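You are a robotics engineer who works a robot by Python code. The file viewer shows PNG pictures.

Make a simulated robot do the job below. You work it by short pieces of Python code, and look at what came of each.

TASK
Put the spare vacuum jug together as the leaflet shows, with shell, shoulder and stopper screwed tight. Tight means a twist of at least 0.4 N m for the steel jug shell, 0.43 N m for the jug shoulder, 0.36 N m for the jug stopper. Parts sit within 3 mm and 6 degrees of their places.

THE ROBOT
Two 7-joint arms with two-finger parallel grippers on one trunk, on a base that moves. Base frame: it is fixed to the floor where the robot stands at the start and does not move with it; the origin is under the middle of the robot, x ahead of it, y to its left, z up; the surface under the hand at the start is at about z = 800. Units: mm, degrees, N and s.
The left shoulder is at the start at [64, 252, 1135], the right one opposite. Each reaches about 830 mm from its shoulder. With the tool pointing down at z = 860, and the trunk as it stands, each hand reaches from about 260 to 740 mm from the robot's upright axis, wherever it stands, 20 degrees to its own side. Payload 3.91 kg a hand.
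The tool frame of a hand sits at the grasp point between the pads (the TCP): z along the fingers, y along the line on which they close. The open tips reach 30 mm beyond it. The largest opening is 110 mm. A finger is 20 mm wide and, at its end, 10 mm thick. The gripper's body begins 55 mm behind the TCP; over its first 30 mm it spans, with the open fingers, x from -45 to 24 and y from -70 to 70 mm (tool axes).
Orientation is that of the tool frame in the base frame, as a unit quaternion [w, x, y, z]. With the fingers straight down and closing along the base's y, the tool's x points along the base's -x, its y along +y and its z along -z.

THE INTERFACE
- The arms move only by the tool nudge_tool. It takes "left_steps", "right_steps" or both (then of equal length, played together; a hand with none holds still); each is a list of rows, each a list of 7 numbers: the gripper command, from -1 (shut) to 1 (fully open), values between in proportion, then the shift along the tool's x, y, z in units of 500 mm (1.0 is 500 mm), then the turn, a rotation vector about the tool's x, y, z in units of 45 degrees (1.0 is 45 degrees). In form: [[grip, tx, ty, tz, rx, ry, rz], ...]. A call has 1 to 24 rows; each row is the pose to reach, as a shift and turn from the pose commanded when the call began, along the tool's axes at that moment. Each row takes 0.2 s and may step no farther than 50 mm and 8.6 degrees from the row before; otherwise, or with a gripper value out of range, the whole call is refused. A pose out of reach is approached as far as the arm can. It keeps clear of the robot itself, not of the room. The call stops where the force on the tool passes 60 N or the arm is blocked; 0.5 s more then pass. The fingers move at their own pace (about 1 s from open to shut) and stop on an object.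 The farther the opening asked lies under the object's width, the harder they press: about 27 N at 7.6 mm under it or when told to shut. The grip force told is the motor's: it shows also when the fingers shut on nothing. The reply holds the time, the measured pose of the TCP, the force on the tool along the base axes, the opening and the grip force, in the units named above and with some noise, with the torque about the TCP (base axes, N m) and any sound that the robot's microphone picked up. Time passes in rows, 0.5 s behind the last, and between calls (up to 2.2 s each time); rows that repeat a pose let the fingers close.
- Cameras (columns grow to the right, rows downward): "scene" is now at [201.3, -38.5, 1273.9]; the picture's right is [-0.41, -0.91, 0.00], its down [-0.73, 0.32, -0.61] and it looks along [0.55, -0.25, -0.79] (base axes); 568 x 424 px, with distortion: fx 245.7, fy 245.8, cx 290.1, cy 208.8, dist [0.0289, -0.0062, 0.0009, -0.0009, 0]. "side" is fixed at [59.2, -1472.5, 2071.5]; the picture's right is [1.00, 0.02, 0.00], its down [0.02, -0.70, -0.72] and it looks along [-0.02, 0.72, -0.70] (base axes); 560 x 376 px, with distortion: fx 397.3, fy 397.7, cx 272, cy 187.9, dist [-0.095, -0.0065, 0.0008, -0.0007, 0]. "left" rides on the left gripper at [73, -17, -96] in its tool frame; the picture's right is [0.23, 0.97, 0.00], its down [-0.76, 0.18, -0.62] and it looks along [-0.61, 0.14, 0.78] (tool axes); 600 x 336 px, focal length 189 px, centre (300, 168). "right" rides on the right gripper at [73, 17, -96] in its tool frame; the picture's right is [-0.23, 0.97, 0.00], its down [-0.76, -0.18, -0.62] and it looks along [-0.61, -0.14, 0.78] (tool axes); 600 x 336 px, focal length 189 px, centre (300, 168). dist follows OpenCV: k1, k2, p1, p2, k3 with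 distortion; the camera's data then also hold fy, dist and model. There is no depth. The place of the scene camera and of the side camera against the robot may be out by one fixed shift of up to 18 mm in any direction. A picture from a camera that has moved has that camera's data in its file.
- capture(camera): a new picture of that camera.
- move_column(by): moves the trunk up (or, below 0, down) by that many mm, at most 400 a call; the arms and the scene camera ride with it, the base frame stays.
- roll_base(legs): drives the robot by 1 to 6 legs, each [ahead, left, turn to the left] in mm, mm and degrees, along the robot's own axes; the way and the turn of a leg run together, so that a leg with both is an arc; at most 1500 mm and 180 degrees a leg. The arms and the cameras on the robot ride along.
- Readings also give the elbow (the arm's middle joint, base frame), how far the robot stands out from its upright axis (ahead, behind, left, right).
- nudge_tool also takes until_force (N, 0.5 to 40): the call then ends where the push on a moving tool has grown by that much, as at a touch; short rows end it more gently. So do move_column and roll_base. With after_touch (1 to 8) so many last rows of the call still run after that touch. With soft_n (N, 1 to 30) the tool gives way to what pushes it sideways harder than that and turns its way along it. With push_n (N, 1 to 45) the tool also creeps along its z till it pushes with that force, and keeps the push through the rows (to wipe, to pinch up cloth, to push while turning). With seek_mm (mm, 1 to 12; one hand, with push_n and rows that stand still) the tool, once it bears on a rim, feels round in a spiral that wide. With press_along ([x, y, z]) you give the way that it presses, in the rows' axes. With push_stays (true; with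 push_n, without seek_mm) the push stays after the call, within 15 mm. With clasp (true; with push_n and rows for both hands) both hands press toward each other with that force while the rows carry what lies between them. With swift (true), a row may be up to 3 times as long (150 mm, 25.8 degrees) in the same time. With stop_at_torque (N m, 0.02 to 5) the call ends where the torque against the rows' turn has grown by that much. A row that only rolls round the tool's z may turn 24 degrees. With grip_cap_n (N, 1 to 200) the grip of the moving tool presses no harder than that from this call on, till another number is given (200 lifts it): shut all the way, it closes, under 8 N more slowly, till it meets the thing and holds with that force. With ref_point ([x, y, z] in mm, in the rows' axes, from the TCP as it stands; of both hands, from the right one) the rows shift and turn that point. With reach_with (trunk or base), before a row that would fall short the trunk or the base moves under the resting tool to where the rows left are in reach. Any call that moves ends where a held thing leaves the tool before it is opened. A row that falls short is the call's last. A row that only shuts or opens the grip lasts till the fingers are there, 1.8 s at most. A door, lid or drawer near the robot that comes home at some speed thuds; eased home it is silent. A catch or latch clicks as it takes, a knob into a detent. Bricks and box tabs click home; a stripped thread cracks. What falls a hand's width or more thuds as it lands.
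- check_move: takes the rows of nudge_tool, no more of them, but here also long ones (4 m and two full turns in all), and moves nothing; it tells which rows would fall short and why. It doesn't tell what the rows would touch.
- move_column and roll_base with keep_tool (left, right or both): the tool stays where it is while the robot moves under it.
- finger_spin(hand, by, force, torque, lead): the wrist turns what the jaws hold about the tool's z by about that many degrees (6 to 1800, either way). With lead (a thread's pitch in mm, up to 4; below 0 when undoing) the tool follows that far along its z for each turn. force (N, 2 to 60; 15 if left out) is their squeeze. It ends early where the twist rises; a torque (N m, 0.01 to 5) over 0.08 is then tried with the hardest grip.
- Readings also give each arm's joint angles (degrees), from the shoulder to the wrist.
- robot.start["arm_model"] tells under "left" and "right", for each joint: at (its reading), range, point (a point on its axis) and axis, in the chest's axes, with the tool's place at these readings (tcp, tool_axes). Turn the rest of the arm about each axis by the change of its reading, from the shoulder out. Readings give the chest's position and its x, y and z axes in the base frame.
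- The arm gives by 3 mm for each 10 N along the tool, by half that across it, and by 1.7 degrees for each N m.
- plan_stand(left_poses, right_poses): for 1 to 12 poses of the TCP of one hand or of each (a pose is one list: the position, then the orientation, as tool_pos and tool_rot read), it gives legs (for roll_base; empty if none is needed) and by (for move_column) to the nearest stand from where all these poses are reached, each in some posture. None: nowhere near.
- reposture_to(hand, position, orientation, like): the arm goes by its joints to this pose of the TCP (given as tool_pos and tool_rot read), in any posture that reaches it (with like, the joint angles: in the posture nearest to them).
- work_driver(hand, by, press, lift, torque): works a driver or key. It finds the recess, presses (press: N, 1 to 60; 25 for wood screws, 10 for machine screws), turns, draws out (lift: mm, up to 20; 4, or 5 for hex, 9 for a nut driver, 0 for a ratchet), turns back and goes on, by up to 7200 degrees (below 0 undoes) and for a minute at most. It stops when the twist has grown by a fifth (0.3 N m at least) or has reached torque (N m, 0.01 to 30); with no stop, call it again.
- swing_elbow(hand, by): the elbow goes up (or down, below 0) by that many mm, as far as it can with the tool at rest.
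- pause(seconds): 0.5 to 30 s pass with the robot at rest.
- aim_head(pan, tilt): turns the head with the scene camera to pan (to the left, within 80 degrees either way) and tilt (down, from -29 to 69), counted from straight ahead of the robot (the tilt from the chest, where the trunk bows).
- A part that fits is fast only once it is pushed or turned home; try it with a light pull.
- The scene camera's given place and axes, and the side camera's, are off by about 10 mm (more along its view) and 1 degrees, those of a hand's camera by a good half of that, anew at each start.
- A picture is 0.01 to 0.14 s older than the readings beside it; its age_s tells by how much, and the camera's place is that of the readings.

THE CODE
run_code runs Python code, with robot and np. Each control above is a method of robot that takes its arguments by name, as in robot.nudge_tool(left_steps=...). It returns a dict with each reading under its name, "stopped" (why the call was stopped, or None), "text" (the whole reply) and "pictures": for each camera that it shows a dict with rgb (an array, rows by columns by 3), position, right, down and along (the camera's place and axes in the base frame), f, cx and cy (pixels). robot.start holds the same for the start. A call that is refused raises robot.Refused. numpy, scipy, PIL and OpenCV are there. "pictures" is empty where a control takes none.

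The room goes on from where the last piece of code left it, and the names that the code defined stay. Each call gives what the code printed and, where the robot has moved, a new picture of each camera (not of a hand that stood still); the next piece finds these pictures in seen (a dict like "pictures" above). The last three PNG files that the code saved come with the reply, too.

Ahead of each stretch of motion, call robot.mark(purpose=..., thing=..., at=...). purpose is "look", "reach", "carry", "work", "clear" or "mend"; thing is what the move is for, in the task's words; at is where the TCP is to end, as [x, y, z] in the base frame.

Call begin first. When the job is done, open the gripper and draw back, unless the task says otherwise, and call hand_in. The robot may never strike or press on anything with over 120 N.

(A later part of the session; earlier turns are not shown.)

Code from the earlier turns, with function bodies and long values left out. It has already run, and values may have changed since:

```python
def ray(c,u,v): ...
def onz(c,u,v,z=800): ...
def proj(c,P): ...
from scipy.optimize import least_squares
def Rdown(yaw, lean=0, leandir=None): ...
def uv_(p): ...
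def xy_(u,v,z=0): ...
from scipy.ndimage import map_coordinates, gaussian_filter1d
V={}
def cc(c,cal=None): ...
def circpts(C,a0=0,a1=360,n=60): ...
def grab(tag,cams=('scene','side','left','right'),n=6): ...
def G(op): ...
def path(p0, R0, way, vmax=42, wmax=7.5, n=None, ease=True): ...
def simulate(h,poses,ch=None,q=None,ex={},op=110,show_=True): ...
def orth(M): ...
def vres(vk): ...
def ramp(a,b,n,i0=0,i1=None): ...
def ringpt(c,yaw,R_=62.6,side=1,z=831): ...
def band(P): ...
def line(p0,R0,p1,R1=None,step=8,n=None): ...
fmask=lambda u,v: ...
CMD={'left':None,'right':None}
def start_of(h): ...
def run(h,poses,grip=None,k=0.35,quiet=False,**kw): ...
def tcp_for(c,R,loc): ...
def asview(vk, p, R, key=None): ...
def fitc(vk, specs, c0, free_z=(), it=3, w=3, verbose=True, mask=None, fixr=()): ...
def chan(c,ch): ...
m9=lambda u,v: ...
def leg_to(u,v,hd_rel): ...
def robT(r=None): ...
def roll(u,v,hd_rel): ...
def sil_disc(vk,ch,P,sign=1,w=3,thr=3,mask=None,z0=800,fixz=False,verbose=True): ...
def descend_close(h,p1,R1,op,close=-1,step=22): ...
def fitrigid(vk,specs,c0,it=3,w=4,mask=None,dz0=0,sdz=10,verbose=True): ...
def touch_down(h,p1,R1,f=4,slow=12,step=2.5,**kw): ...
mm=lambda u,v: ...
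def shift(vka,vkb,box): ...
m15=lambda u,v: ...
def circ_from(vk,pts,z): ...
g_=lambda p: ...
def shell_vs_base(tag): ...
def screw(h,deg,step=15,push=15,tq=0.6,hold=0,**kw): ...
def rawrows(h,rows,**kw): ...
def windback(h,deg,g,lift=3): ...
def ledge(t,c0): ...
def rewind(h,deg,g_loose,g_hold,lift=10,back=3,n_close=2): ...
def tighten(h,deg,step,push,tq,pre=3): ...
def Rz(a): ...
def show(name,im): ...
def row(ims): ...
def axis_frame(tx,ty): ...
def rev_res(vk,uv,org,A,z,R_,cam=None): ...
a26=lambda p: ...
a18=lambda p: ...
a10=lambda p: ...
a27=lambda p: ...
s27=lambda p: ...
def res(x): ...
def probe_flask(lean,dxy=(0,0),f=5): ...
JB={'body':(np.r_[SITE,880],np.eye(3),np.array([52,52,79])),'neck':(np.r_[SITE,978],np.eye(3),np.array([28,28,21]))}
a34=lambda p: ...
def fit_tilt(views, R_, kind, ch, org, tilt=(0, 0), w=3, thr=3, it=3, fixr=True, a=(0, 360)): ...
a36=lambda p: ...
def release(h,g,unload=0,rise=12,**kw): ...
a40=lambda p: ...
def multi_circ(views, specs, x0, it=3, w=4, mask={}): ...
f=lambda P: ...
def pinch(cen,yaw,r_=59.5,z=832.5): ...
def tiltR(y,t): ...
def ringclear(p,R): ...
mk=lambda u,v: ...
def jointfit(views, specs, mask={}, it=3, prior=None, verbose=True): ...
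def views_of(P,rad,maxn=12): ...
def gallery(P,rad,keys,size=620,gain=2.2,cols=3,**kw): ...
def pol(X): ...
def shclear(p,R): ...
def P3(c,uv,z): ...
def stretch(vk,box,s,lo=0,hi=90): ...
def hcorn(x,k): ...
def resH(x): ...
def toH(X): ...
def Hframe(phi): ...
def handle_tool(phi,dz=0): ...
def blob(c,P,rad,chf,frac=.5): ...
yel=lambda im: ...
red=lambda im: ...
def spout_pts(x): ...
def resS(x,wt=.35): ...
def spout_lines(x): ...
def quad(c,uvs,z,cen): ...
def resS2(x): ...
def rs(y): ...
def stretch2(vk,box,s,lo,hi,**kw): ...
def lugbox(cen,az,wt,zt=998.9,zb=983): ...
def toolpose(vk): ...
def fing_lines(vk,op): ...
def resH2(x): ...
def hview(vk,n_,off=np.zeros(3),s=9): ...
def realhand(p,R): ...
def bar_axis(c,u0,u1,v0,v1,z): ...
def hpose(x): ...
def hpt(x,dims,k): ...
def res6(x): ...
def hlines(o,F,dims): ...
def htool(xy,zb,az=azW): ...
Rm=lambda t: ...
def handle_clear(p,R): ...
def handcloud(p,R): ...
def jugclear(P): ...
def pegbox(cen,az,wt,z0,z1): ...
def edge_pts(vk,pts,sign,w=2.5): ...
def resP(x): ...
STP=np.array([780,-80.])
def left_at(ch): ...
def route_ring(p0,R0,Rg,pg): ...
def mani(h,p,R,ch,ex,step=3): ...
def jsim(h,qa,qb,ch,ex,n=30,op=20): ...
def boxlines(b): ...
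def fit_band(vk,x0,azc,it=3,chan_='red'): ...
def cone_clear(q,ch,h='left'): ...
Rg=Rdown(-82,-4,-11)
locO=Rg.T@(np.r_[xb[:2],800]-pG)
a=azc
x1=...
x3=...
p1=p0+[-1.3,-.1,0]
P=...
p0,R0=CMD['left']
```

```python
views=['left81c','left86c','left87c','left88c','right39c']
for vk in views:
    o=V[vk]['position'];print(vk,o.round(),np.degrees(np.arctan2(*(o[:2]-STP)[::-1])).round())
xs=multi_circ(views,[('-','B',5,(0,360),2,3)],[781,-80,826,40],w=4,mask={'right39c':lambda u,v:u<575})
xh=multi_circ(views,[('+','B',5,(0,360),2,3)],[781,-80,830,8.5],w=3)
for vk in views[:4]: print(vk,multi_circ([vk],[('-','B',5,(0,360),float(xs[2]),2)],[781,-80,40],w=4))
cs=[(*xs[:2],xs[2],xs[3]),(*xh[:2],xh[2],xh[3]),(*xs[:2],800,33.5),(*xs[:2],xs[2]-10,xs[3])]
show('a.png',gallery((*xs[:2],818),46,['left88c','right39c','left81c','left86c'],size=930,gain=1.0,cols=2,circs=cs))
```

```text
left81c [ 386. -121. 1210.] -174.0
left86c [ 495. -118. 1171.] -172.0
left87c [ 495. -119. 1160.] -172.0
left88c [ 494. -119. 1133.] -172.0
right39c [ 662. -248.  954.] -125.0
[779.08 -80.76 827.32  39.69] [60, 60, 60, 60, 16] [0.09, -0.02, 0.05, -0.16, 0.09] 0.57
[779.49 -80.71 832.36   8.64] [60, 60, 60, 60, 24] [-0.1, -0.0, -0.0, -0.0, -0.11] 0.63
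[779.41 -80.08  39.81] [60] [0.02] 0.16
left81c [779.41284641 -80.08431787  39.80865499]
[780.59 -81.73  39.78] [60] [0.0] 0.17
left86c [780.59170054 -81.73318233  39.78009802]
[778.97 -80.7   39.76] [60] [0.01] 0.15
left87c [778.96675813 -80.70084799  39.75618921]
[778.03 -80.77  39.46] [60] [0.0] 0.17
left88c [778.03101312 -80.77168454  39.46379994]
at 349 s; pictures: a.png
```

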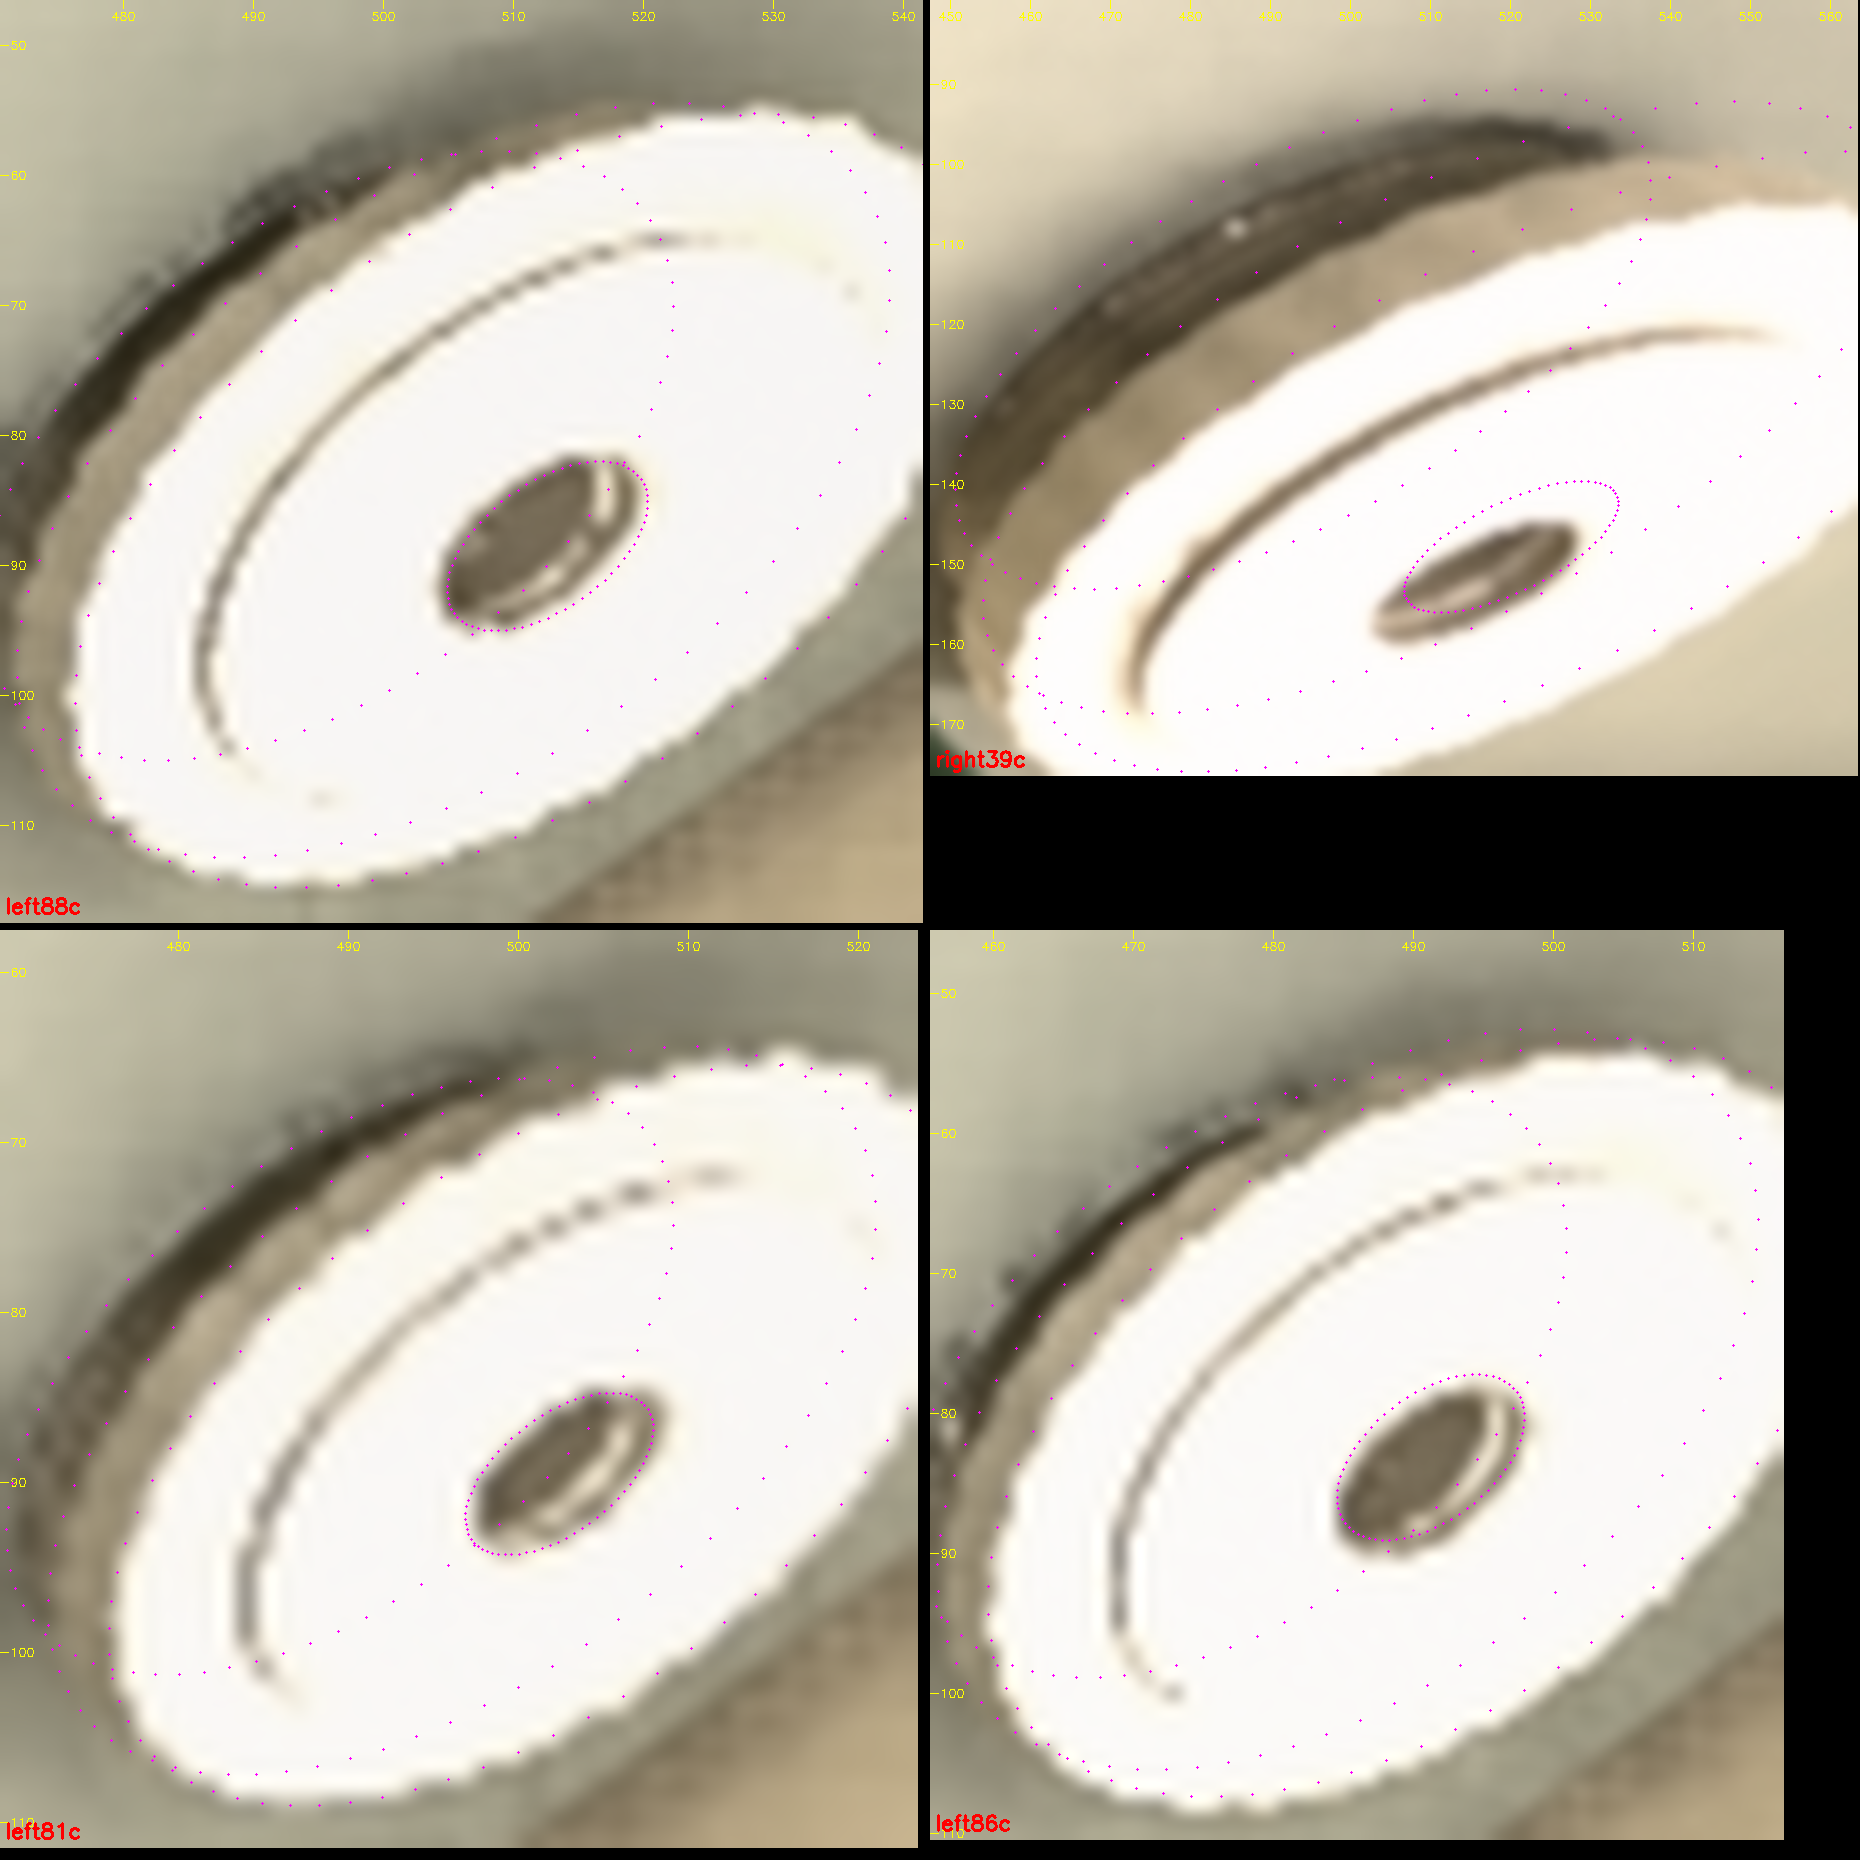

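```python
STP=np.array([779.5,-80.7]);SITE=np.array([513.3,-187.3])
p0,R0=CMD['left'];Rt=Rdown(-11);ph=np.r_[STP,888.]
pa=p0+[0,.3,1.0]
tail=path(pa+[0,0,30],Rg,[(pa+[0,6,44],Rg),(xy_(256,560,1072),Rdown(-70)),(xy_(365,628,990),Rdown(-35)),(ph,Rt)],vmax=38,wmax=8)
P=[(pa,Rg)]*2+[(pa+[0,0,10],Rg),(pa+[0,0,30],Rg)]+tail
gs=[G(24)]*7+ramp(G(24),G(102),len(P)-7,2,len(P)-9)
q=simulate('left',P[6:],q=simulate('left',P[:6],op=24,ex={}),ex=JB,op=100)
for (p,R),g in zip(P,gs): print(np.r_[uv_(p),p[2]].round().astype(int).tolist(),round((g+1)*55),end=' | ')
print(len(P))
```

```text
rows 6 end q [101.  72. -91. 115.  94. -91.  25.] elbow [ 569.  164. 1260.] {'leaflet': (71, 1), 'cabinet': (38, 4), 'wall': (235, 5), 'counter': (204, 1)}
rows 11 end q [ 82.  61. -99.  52.  98. -66.  37.] elbow [ 567.  109. 1197.] {'leaflet': (53, 4), 'cabinet': (33, 2), 'wall': (35, 10), 'counter': (58, 10), 'body': (49, 3), 'neck': (17, 0), 'handle': (40, 4), 'spout': (57, 0)}
[224, 460, 1035] 24 | [224, 460, 1035] 24 | [224, 460, 1045] 24 | [224, 460, 1065] 24 | [223, 472, 1079] 24 | [231, 508, 1077] 24 | [244, 541, 1075] 24 | [263, 568, 1069] 24 | [285, 587, 1057] 24 | [310, 604, 1038] 35 | [335, 618, 1016] 46 | [361, 627, 993] 57 | [388, 631, 969] 69 | [414, 630, 944] 80 | [438, 625, 917] 91 | [456, 619, 897] 102 | [464, 616, 888] 102 | 17
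at 349 s; pictures: none, as the robot has not moved
```

```python
robot.mark(purpose='reach',thing='jug stopper',at=[*STP,848])
r=run('left',P,gs)
grab('90',('scene','left'));asview('left90',*CMD['left'],key='left90c')
o=V['left90c']['position'];a=np.degrees(np.arctan2(*(o[:2]-STP)[::-1]))
xs=multi_circ(['left90c'],[('-','B',5,(0,360),826.5,2)],[*STP,39.7],w=5)
show('a.png',stretch2('left90c',(235,50,370,175),12,0,255,circs=[(*xs[:2],826.5,xs[2])]))
show('b.png',stretch2('scene90',(280,155,350,225),16,0,200))
```

```text
t 352.8 left tcp [780.  -82.4 885.9] err [ 0.5 -1.7 -2.1] [0.  0.1 0.1] rd-cam [0.7 0.4 2.6]
  F [0.7, -0.1, -0.2] T [0.0, 0.0, -0.04] open 101.5 grip 0.0 q [80, 60, -96, 51, 97, -67, 37] elbow [566, 107, 1194]
  | left joints allow a turn about the tool's z of: [210.0, -130.0]
[783.13 -78.27  39.79] [53] [-0.0] 0.35
at 353 s; pictures: scene, left, side, a.png, b.png
```

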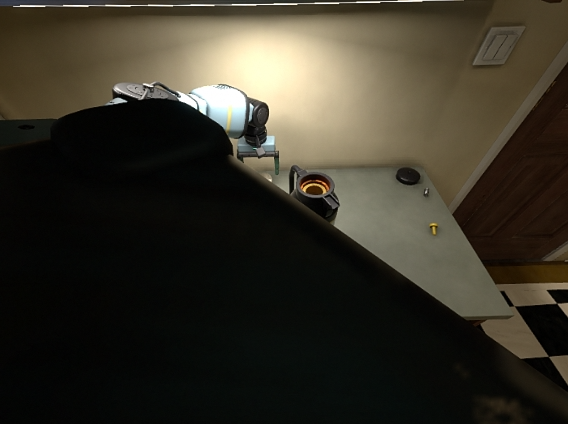

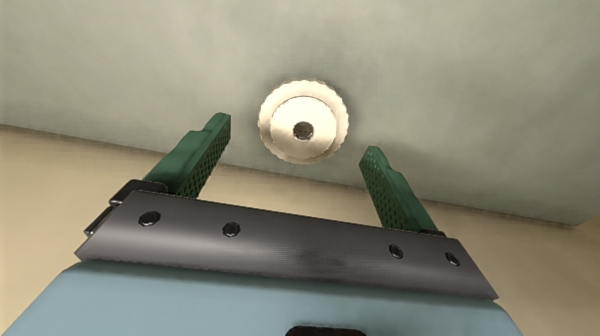

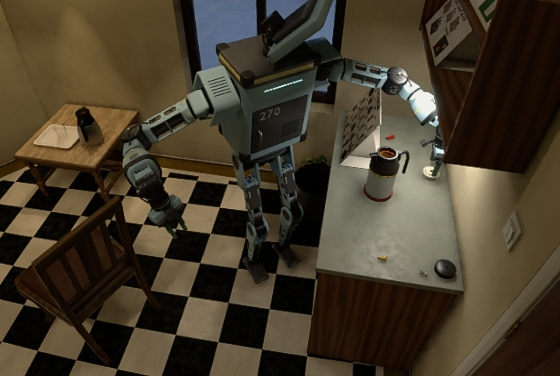

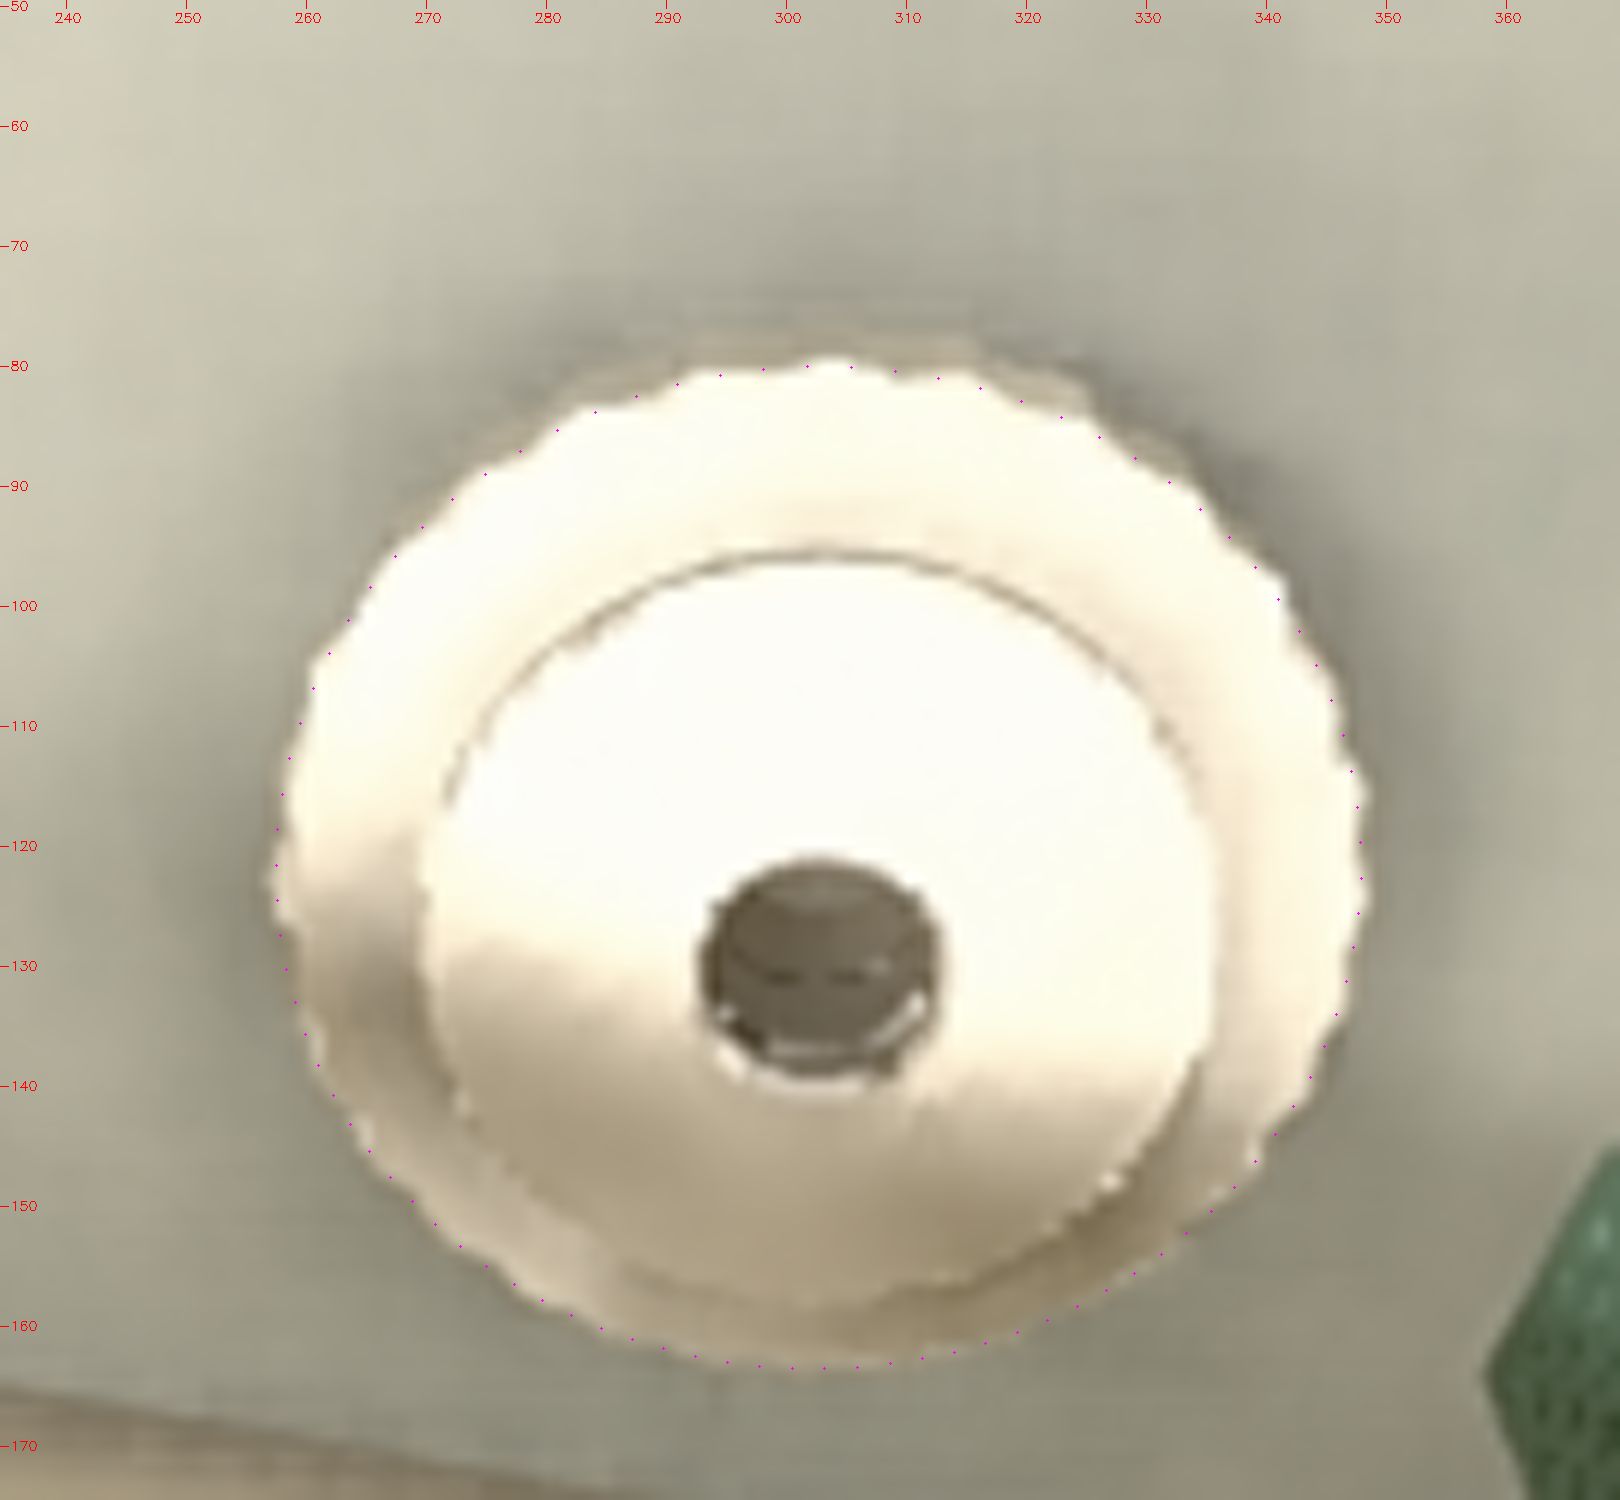

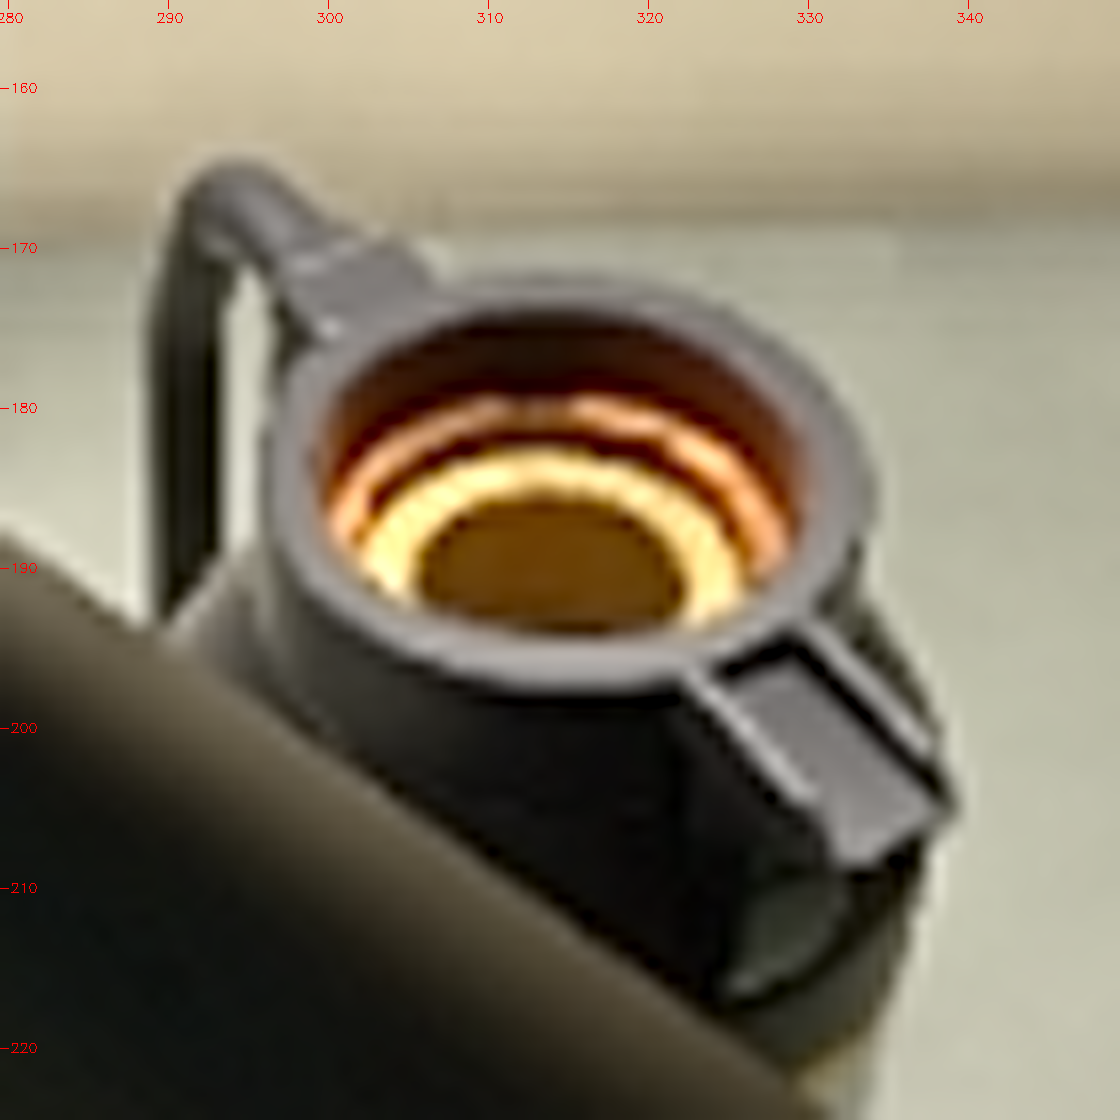

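```python
for vk in ['right39c','left81c','left88c']:
    o=V[vk]['position'];a=np.degrees(np.arctan2(*(o[:2]-STP)[::-1]))
    x=multi_circ([vk],[('-','B',5,(0,360),826.5,2)],[*(STP+([-3,3] if vk=='right39c' else [0,0])),39.7],w=6,mask={'right39c':lambda u,v:u<590})
    c=cc(V[vk]);img=chan(c,'g');rows_=[]
    for R_ in (x[2],33.5):
        zs=np.arange(796,830,1.);pr=[]
        for z in zs:
            uv=proj(c,circpts([x[0],x[1],z,R_],a-25,a+25,21));pr.append(map_coordinates(img,[uv[:,1],uv[:,0]],order=1).mean())
        print(vk,round(R_,1),dict(zip(zs.astype(int).tolist(),np.round(pr).astype(int).tolist())))
show('a.png',row([stretch2('left81c',(305,115,360,160),16,0,255),stretch2('left88c',(170,115,245,175),12,0,160)]))
```

```text
[785.43 -79.29  40.56] [60] [0.12] 0.46
right39c 40.6 {796: 161, 797: 154, 798: 148, 799: 140, 800: 131, 801: 122, 802: 115, 803: 110, 804: 102, 805: 87, 806: 77, 807: 79, 808: 81, 809: 78, 810: 75, 811: 77, 812: 75, 813: 70, 814: 67, 815: 75, 816: 101, 817: 129, 818: 139, 819: 140, 820: 140, 821: 142, 822: 143, 823: 145, 824: 146, 825: 157, 826: 201, 827: 243, 828: 253, 829: 254}
right39c 33.5 {796: 115, 797: 111, 798: 102, 799: 87, 800: 77, 801: 81, 802: 84, 803: 80, 804: 76, 805: 77, 806: 77, 807: 72, 808: 68, 809: 70, 810: 90, 811: 119, 812: 136, 813: 140, 814: 140, 815: 141, 816: 142, 817: 144, 818: 145, 819: 147, 820: 165, 821: 211, 822: 245, 823: 253, 824: 254, 825: 254, 826: 254, 827: 253, 828: 253, 829: 250}
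[780.25 -80.    39.88] [60] [0.02] 0.16
left81c 39.9 {796: 158, 797: 155, 798: 152, 799: 148, 800: 144, 801: 140, 802: 137, 803: 134, 804: 132, 805: 128, 806: 121, 807: 109, 808: 96, 809: 85, 810: 79, 811: 75, 812: 73, 813: 72, 814: 76, 815: 85, 816: 101, 817: 120, 818: 136, 819: 147, 820: 149, 821: 149, 822: 148, 823: 148, 824: 154, 825: 169, 826: 191, 827: 215, 828: 233, 829: 242}
left81c 33.5 {796: 135, 797: 133, 798: 128, 799: 117, 800: 104, 801: 91, 802: 81, 803: 76, 804: 73, 805: 72, 806: 73, 807: 78, 808: 89, 809: 106, 810: 125, 811: 139, 812: 148, 813: 151, 814: 150, 815: 149, 816: 151, 817: 157, 818: 172, 819: 194, 820: 218, 821: 234, 822: 243, 823: 246, 824: 247, 825: 247, 826: 247, 827: 247, 828: 247, 829: 247}
[778.78 -80.67  39.57] [60] [0.0] 0.17
left88c 39.6 {796: 160, 797: 157, 798: 154, 799: 150, 800: 146, 801: 141, 802: 136, 803: 129, 804: 123, 805: 118, 806: 115, 807: 111, 808: 99, 809: 83, 810: 69, 811: 60, 812: 57, 813: 56, 814: 60, 815: 72, 816: 93, 817: 118, 818: 139, 819: 148, 820: 150, 821: 149, 822: 147, 823: 146, 824: 148, 825: 159, 826: 183, 827: 214, 828: 236, 829: 244}
left88c 33.5 {796: 120, 797: 115, 798: 113, 799: 107, 800: 94, 801: 78, 802: 66, 803: 58, 804: 55, 805: 54, 806: 60, 807: 71, 808: 93, 809: 118, 810: 137, 811: 148, 812: 150, 813: 149, 814: 148, 815: 147, 816: 148, 817: 156, 818: 178, 819: 206, 820: 230, 821: 243, 822: 246, 823: 247, 824: 247, 825: 247, 826: 246, 827: 246, 828: 246, 829: 246}
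at 353 s; pictures: a.png
```

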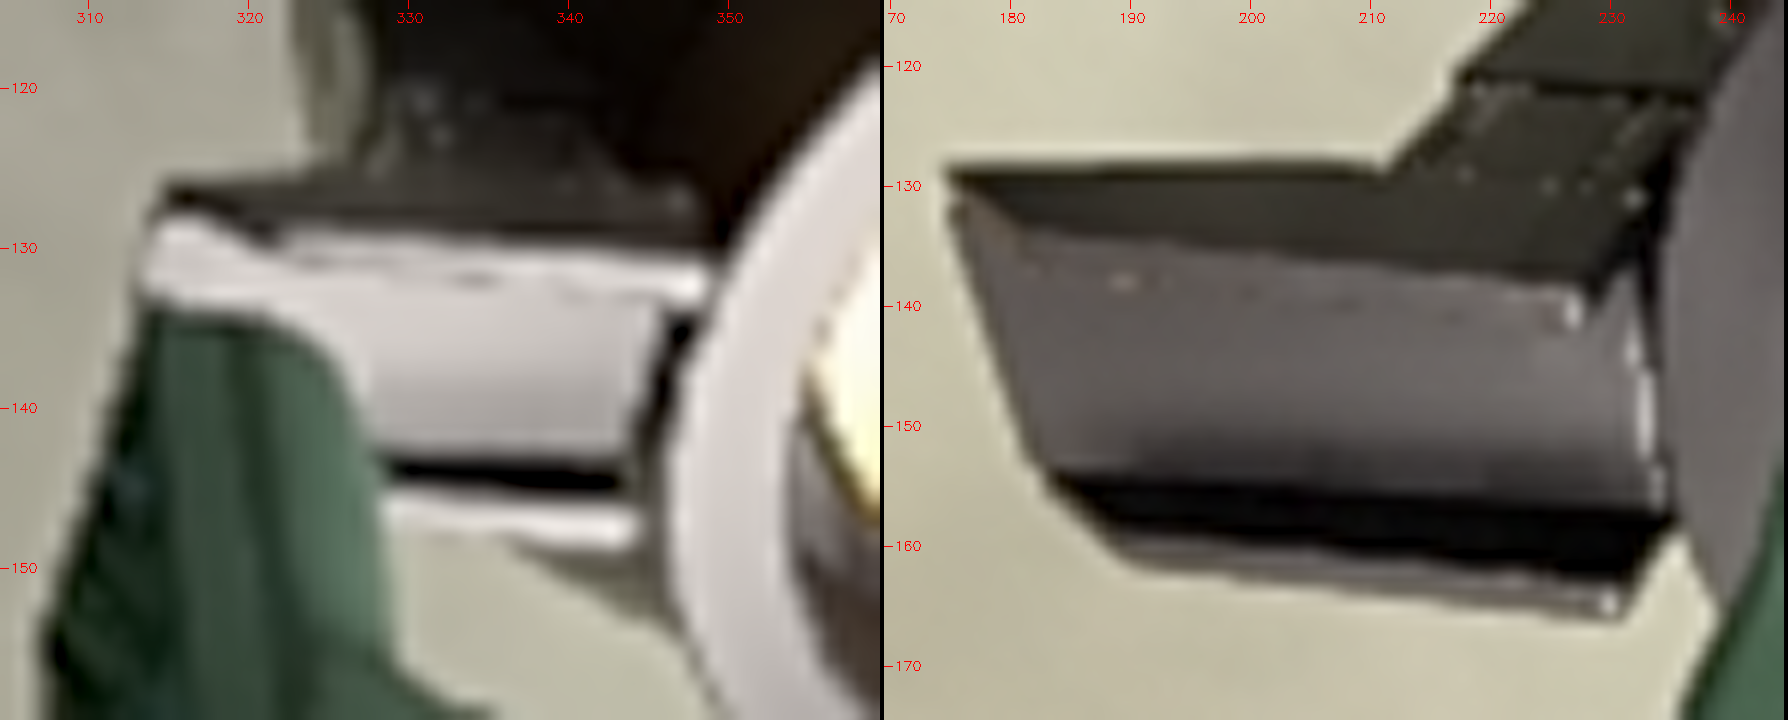

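```python
asview('left88',CMD['left'][0]*0+np.array([514.1,-187.6,1036.1]),Rg,key='left88d')
for nm,a_,b_ in [('near in',(348,132.5),(227,140.5)),('far in',(343.5,147.8),(230,164.8)),('near out',(322.5,130.3),(181,135)),('handle blk near in',(430,134),(372.5,146)),('handle blk far in',(421.8,147),(365,170))]:
    ca,cb=cc(V['left81c']),cc(V['left88d'])
    A=np.zeros((3,3));b=np.zeros(3)
    for c,uv in((ca,a_),(cb,b_)):
        d=ray(c,*uv);d/=np.linalg.norm(d);M_=np.eye(3)-np.outer(d,d);A+=M_;b+=M_@c['position']
    X=np.linalg.solve(A,b);print(nm,X.round(1),'R',np.linalg.norm(X[:2]-SITE).round(1),(proj(ca,X)[0]-a_).round(1))
```

```text
near in [ 467.  -191.4 1029.5] R 46.5 [-0.   0.1]
far in [ 471.8 -209.3 1030. ] R 46.9 [0.  0.1]
near out [ 440.5 -197.9 1031.7] R 73.5 [ 0.  -0.1]
handle blk near in [ 555.6 -163.  1019.9] R 48.8 [ 0.  -0.1]
handle blk far in [ 560.9 -180.4 1020.1] R 48.1 [0.2 1. ]
at 353 s; pictures: none, as the robot has not moved
```

```python
c=cc(V['left90c']);o=c['position'];a=np.degrees(np.arctan2(*(o[:2]-STP)[::-1]))
xs=multi_circ(['left90c'],[('-','B',5,(a-100,a+100),826.5,2),('-','R',1.5,(a+130,a+230),826.5,2)],[783,-78.3,39.7],w=2)
for z in(830,831.5,833):
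    pts=np.array([onz(c,u,v,z) for u,v in [(303,96.5),(285,101.8),(272.3,115),(269.8,127),(272,140),(287,154.8),(303,158.3),(318,154.5),(330,145),(335,135),(335.7,122),(331.5,111),(320,100.3)]])
    s=least_squares(lambda x:np.linalg.norm(pts[:,:2]-x[:2],axis=1)-x[2],[783,-78,29]);print(z,s.x.round(2),np.std(s.fun).round(2))
    pts=np.array([onz(c,u,v,z) for u,v in [(303,120.8),(292.6,130),(313.2,130),(302.5,139.3),(295.5,123.5),(310.3,123.7)]])
    s=least_squares(lambda x:np.linalg.norm(pts[:,:2]-x[:2],axis=1)-x[2],[783,-78,8]);print('  hole',s.x.round(2),np.std(s.fun).round(2))
for vk,x in [('right39c',[785.43,-79.29]),('left88c',[778.78,-80.67])]:
    c=cc(V[vk]);o=c['position'];a=np.degrees(np.arctan2(*(o[:2]-STP)[::-1]));img=chan(c,'g')
    for R_ in (28,):
        zs=np.arange(822,837,1.);pr=[]
        for z in zs:
            uv=proj(c,circpts([x[0],x[1],z,R_],a-30,a+30,21));pr.append(map_coordinates(img,[uv[:,1],uv[:,0]],order=1).mean())
        print(vk,R_,dict(zip(zs.astype(int).tolist(),np.round(pr).astype(int).tolist())))
    print(multi_circ([vk],[('+','B',5,(0,360),831.5,2)],[*x,8.5],w=3))
```

```text
[783.29 -78.05  39.92] [60, 60] [-0.07, 0.05] 0.39
830 [784.07 -78.11  29.36] 0.28
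  hole [783.66 -78.07   8.99] 0.05
831.5 [783.29 -78.17  29.06] 0.28
  hole [782.89 -78.13   8.9 ] 0.05
833 [782.52 -78.22  28.77] 0.27
  hole [782.12 -78.18   8.81] 0.05
right39c 28 {822: 254, 823: 253, 824: 253, 825: 250, 826: 238, 827: 191, 828: 136, 829: 149, 830: 213, 831: 249, 832: 253, 833: 254, 834: 254, 835: 254, 836: 254}
[785.18 -79.54   8.38] [60] [-0.12] 0.3
[785.17660809 -79.5390924    8.37911549]
left88c 28 {822: 246, 823: 245, 824: 245, 825: 243, 826: 235, 827: 214, 828: 184, 829: 171, 830: 193, 831: 224, 832: 241, 833: 246, 834: 247, 835: 247, 836: 247}
[779.11 -80.55   8.7 ] [60] [-0.01] 0.17
[779.11262538 -80.55240603   8.69969961]
at 353 s; pictures: none, as the robot has not moved
```

```python
STP=np.array([783.3,-78.1])
p0,R0=CMD['left'];tgt=np.r_[STP-[0,.3],853.]
P=line(p0,R0,tgt+[0,0,17],Rt,n=3)+line(tgt+[0,0,17],Rt,tgt+[0,0,8],n=2)+line(tgt+[0,0,8],Rt,tgt,step=2)
r=run('left',P,G(68),until_force=3.5)
grab('91',('left',));asview('left91',*CMD['left'],key='left91c')
o=V['left91c']['position'];a=np.degrees(np.arctan2(*(o[:2]-STP)[::-1]))
xh=multi_circ(['left91c'],[('+','B',4,(0,360),831.5,2)],[*STP,8.9],w=4)
print(CMD['left'][0])
show('a.png',stretch2('left91c',(215,60,390,205),9,0,255,circs=[(*xh[:2],826.5,39.9),(*xh[:2],831.5,29.06),(*xh[:2],831.5,xh[2])]))
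```

```text
t 355.2 left tcp [783.8 -77.5 858.2] err [0.5 0.9 5.2] [0.  0.1 0.1] rd-cam [ 0.8 -0.6  1. ]
  F [0.9, -0.7, -0.3] T [-0.03, 0.01, 0.01] open 68.4 grip 0.0 q [76, 57, -95, 45, 98, -65, 33] elbow [562, 95, 1177]
  | left joints allow a turn about the tool's z of: [200.0, -140.0]
  | stopped in row 9 (left hand): the force on the tool changed by as much as was asked; the commanded pose now lies on the row's line, as far along as the tool got
[783.46 -78.91   9.28] [60] [-0.11] 0.53
[783.3 -78.4 858.2]
at 355 s; pictures: scene, left, side, a.png
```

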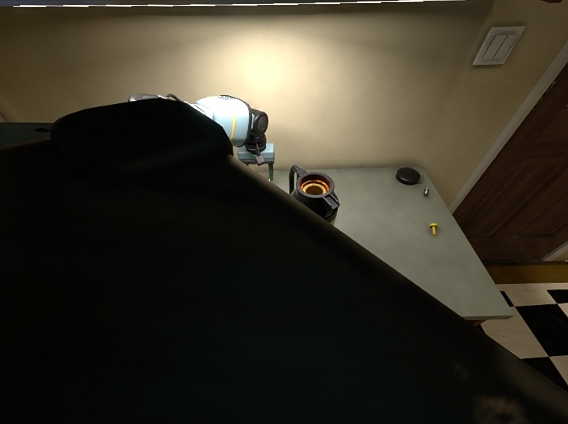

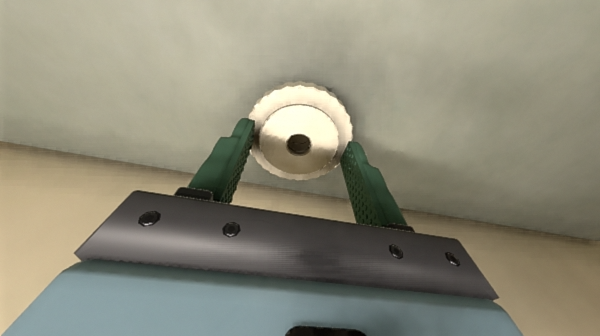

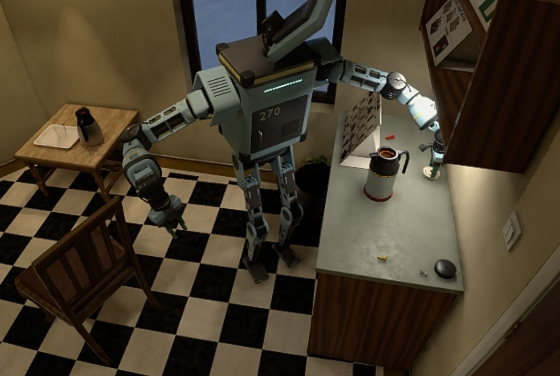

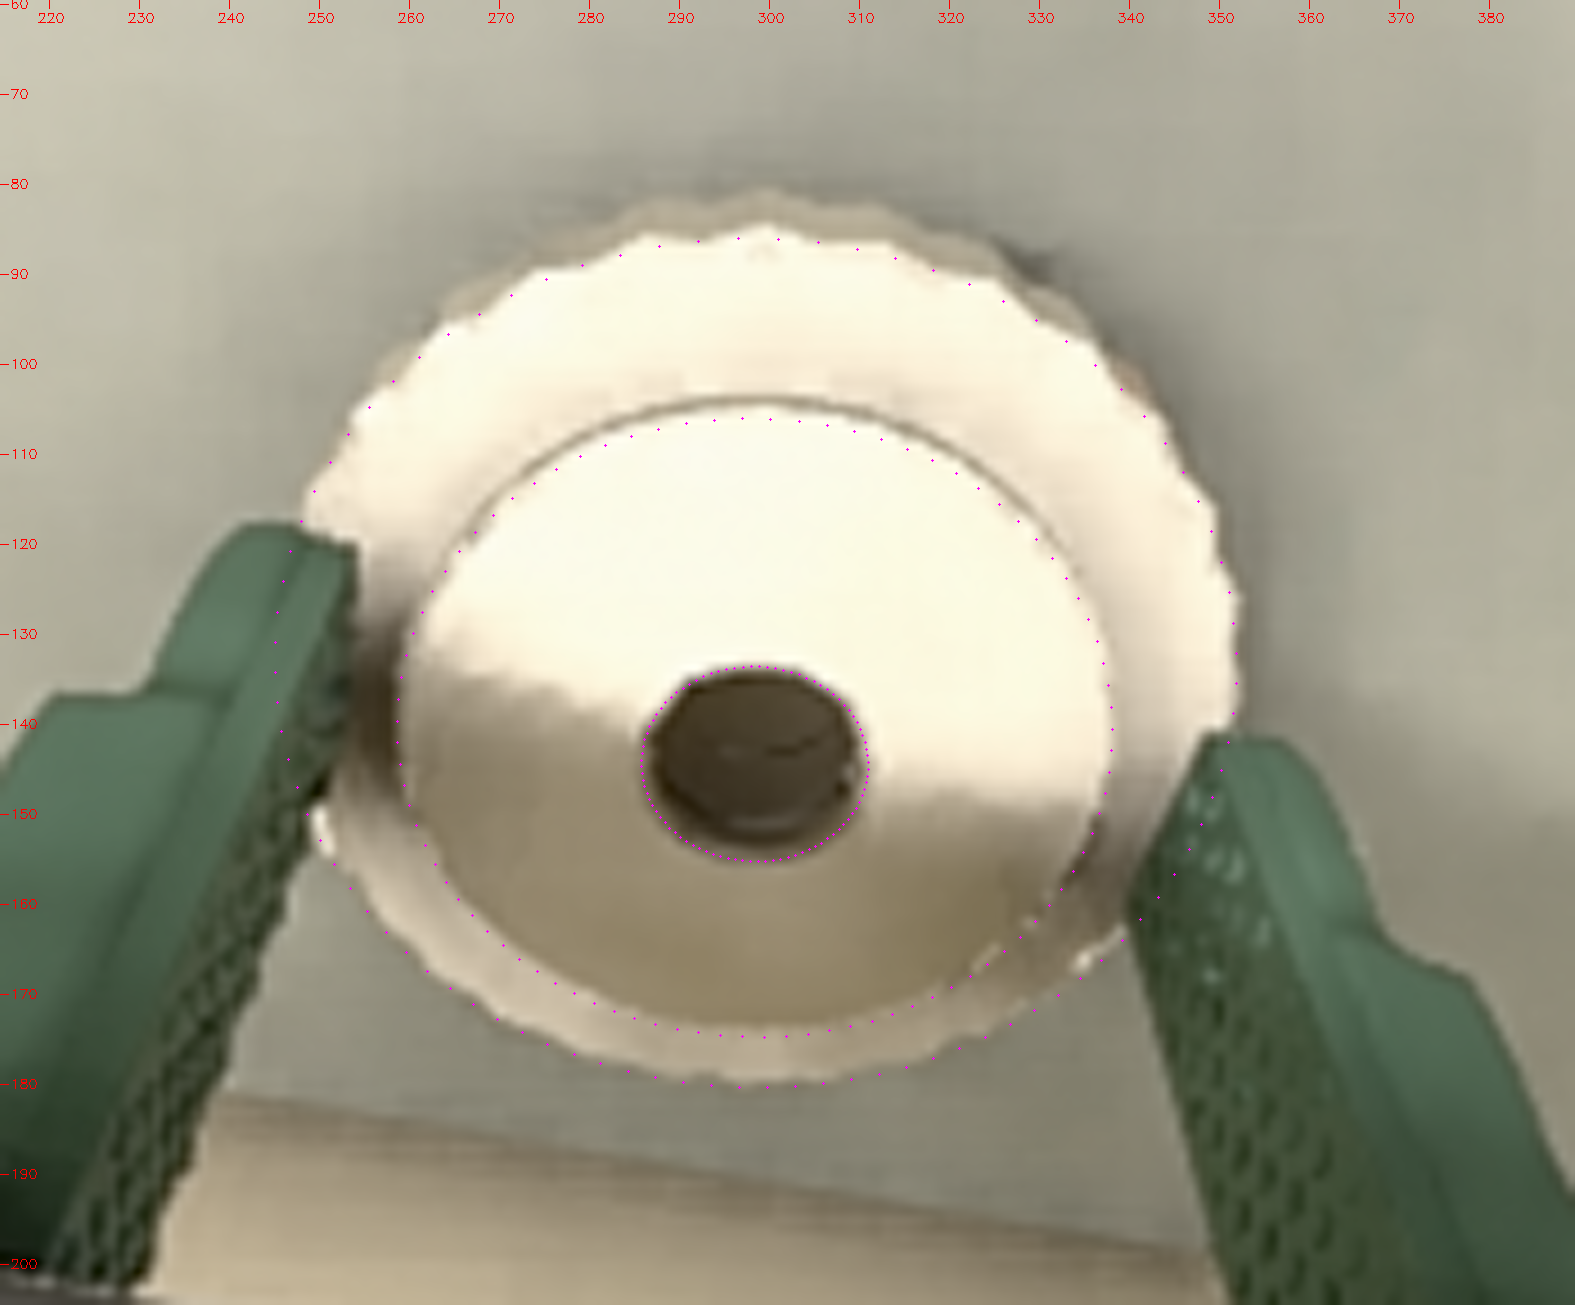

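```python
p0,R0=CMD['left'];p1=p0+[-.1,-.7,-1.0]
r=run('left',[(p1,Rt)]*2,[G(68),-1])
grab('92',('left',));asview('left92',*CMD['left'],key='left92c')
xs=multi_circ(['left92c'],[('-','B',5,(a-60,a+60),2,3),('-','R',1.5,(a+140,a+220),2,3),('+','B',4,(0,360),4,5)],[*STP,826.5,39.9,831,9],w=3)
xs=multi_circ(['left92c'],[('-','B',5,(a-60,a+60),826.8,2),('-','R',1.5,(a+140,a+220),826.8,2),('+','B',4,(0,360),3,4)],[*STP,39.9,831,9],w=3)
pS,RS=CMD['left'];locS=RS.T@(np.r_[xs[:2],800]-pS);print(pS,'plug bottom centre in tool',locS.round(2))
show('a.png',stretch2('left92c',(215,60,390,205),9,0,255,circs=[(*xs[:2],826.8,xs[2]),(*xs[:2],xs[3],29.06),(*xs[:2],xs[3],xs[4])]))
```

```text
t 356.4 left tcp [783.8 -77.6 858.6] err [0.6 1.5 1.4] [-0.   0.1  0.1] rd-cam [ 0.9 -0.5  1. ]
  F [0.0, -0.7, 6.1] T [0.21, 0.0, 0.03] open 56.9 grip 26.7 q [76, 57, -94, 45, 98, -65, 33] elbow [562, 95, 1177]
  | left joints allow a turn about the tool's z of: [200.0, -140.0]
[782.98 -77.9  825.98  39.63 831.25   8.88] [60, 60, 60] [0.0, -0.0, 0.13] 0.44
[782.51 -77.92  39.37 832.03   8.82] [60, 60, 60] [0.0, -0.0, 0.13] 0.44
[783.40826065 -78.55779034 857.69660066] plug bottom centre in tool [ 0.99  0.48 57.7 ]
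at 356 s; pictures: scene, left, side, a.png
```

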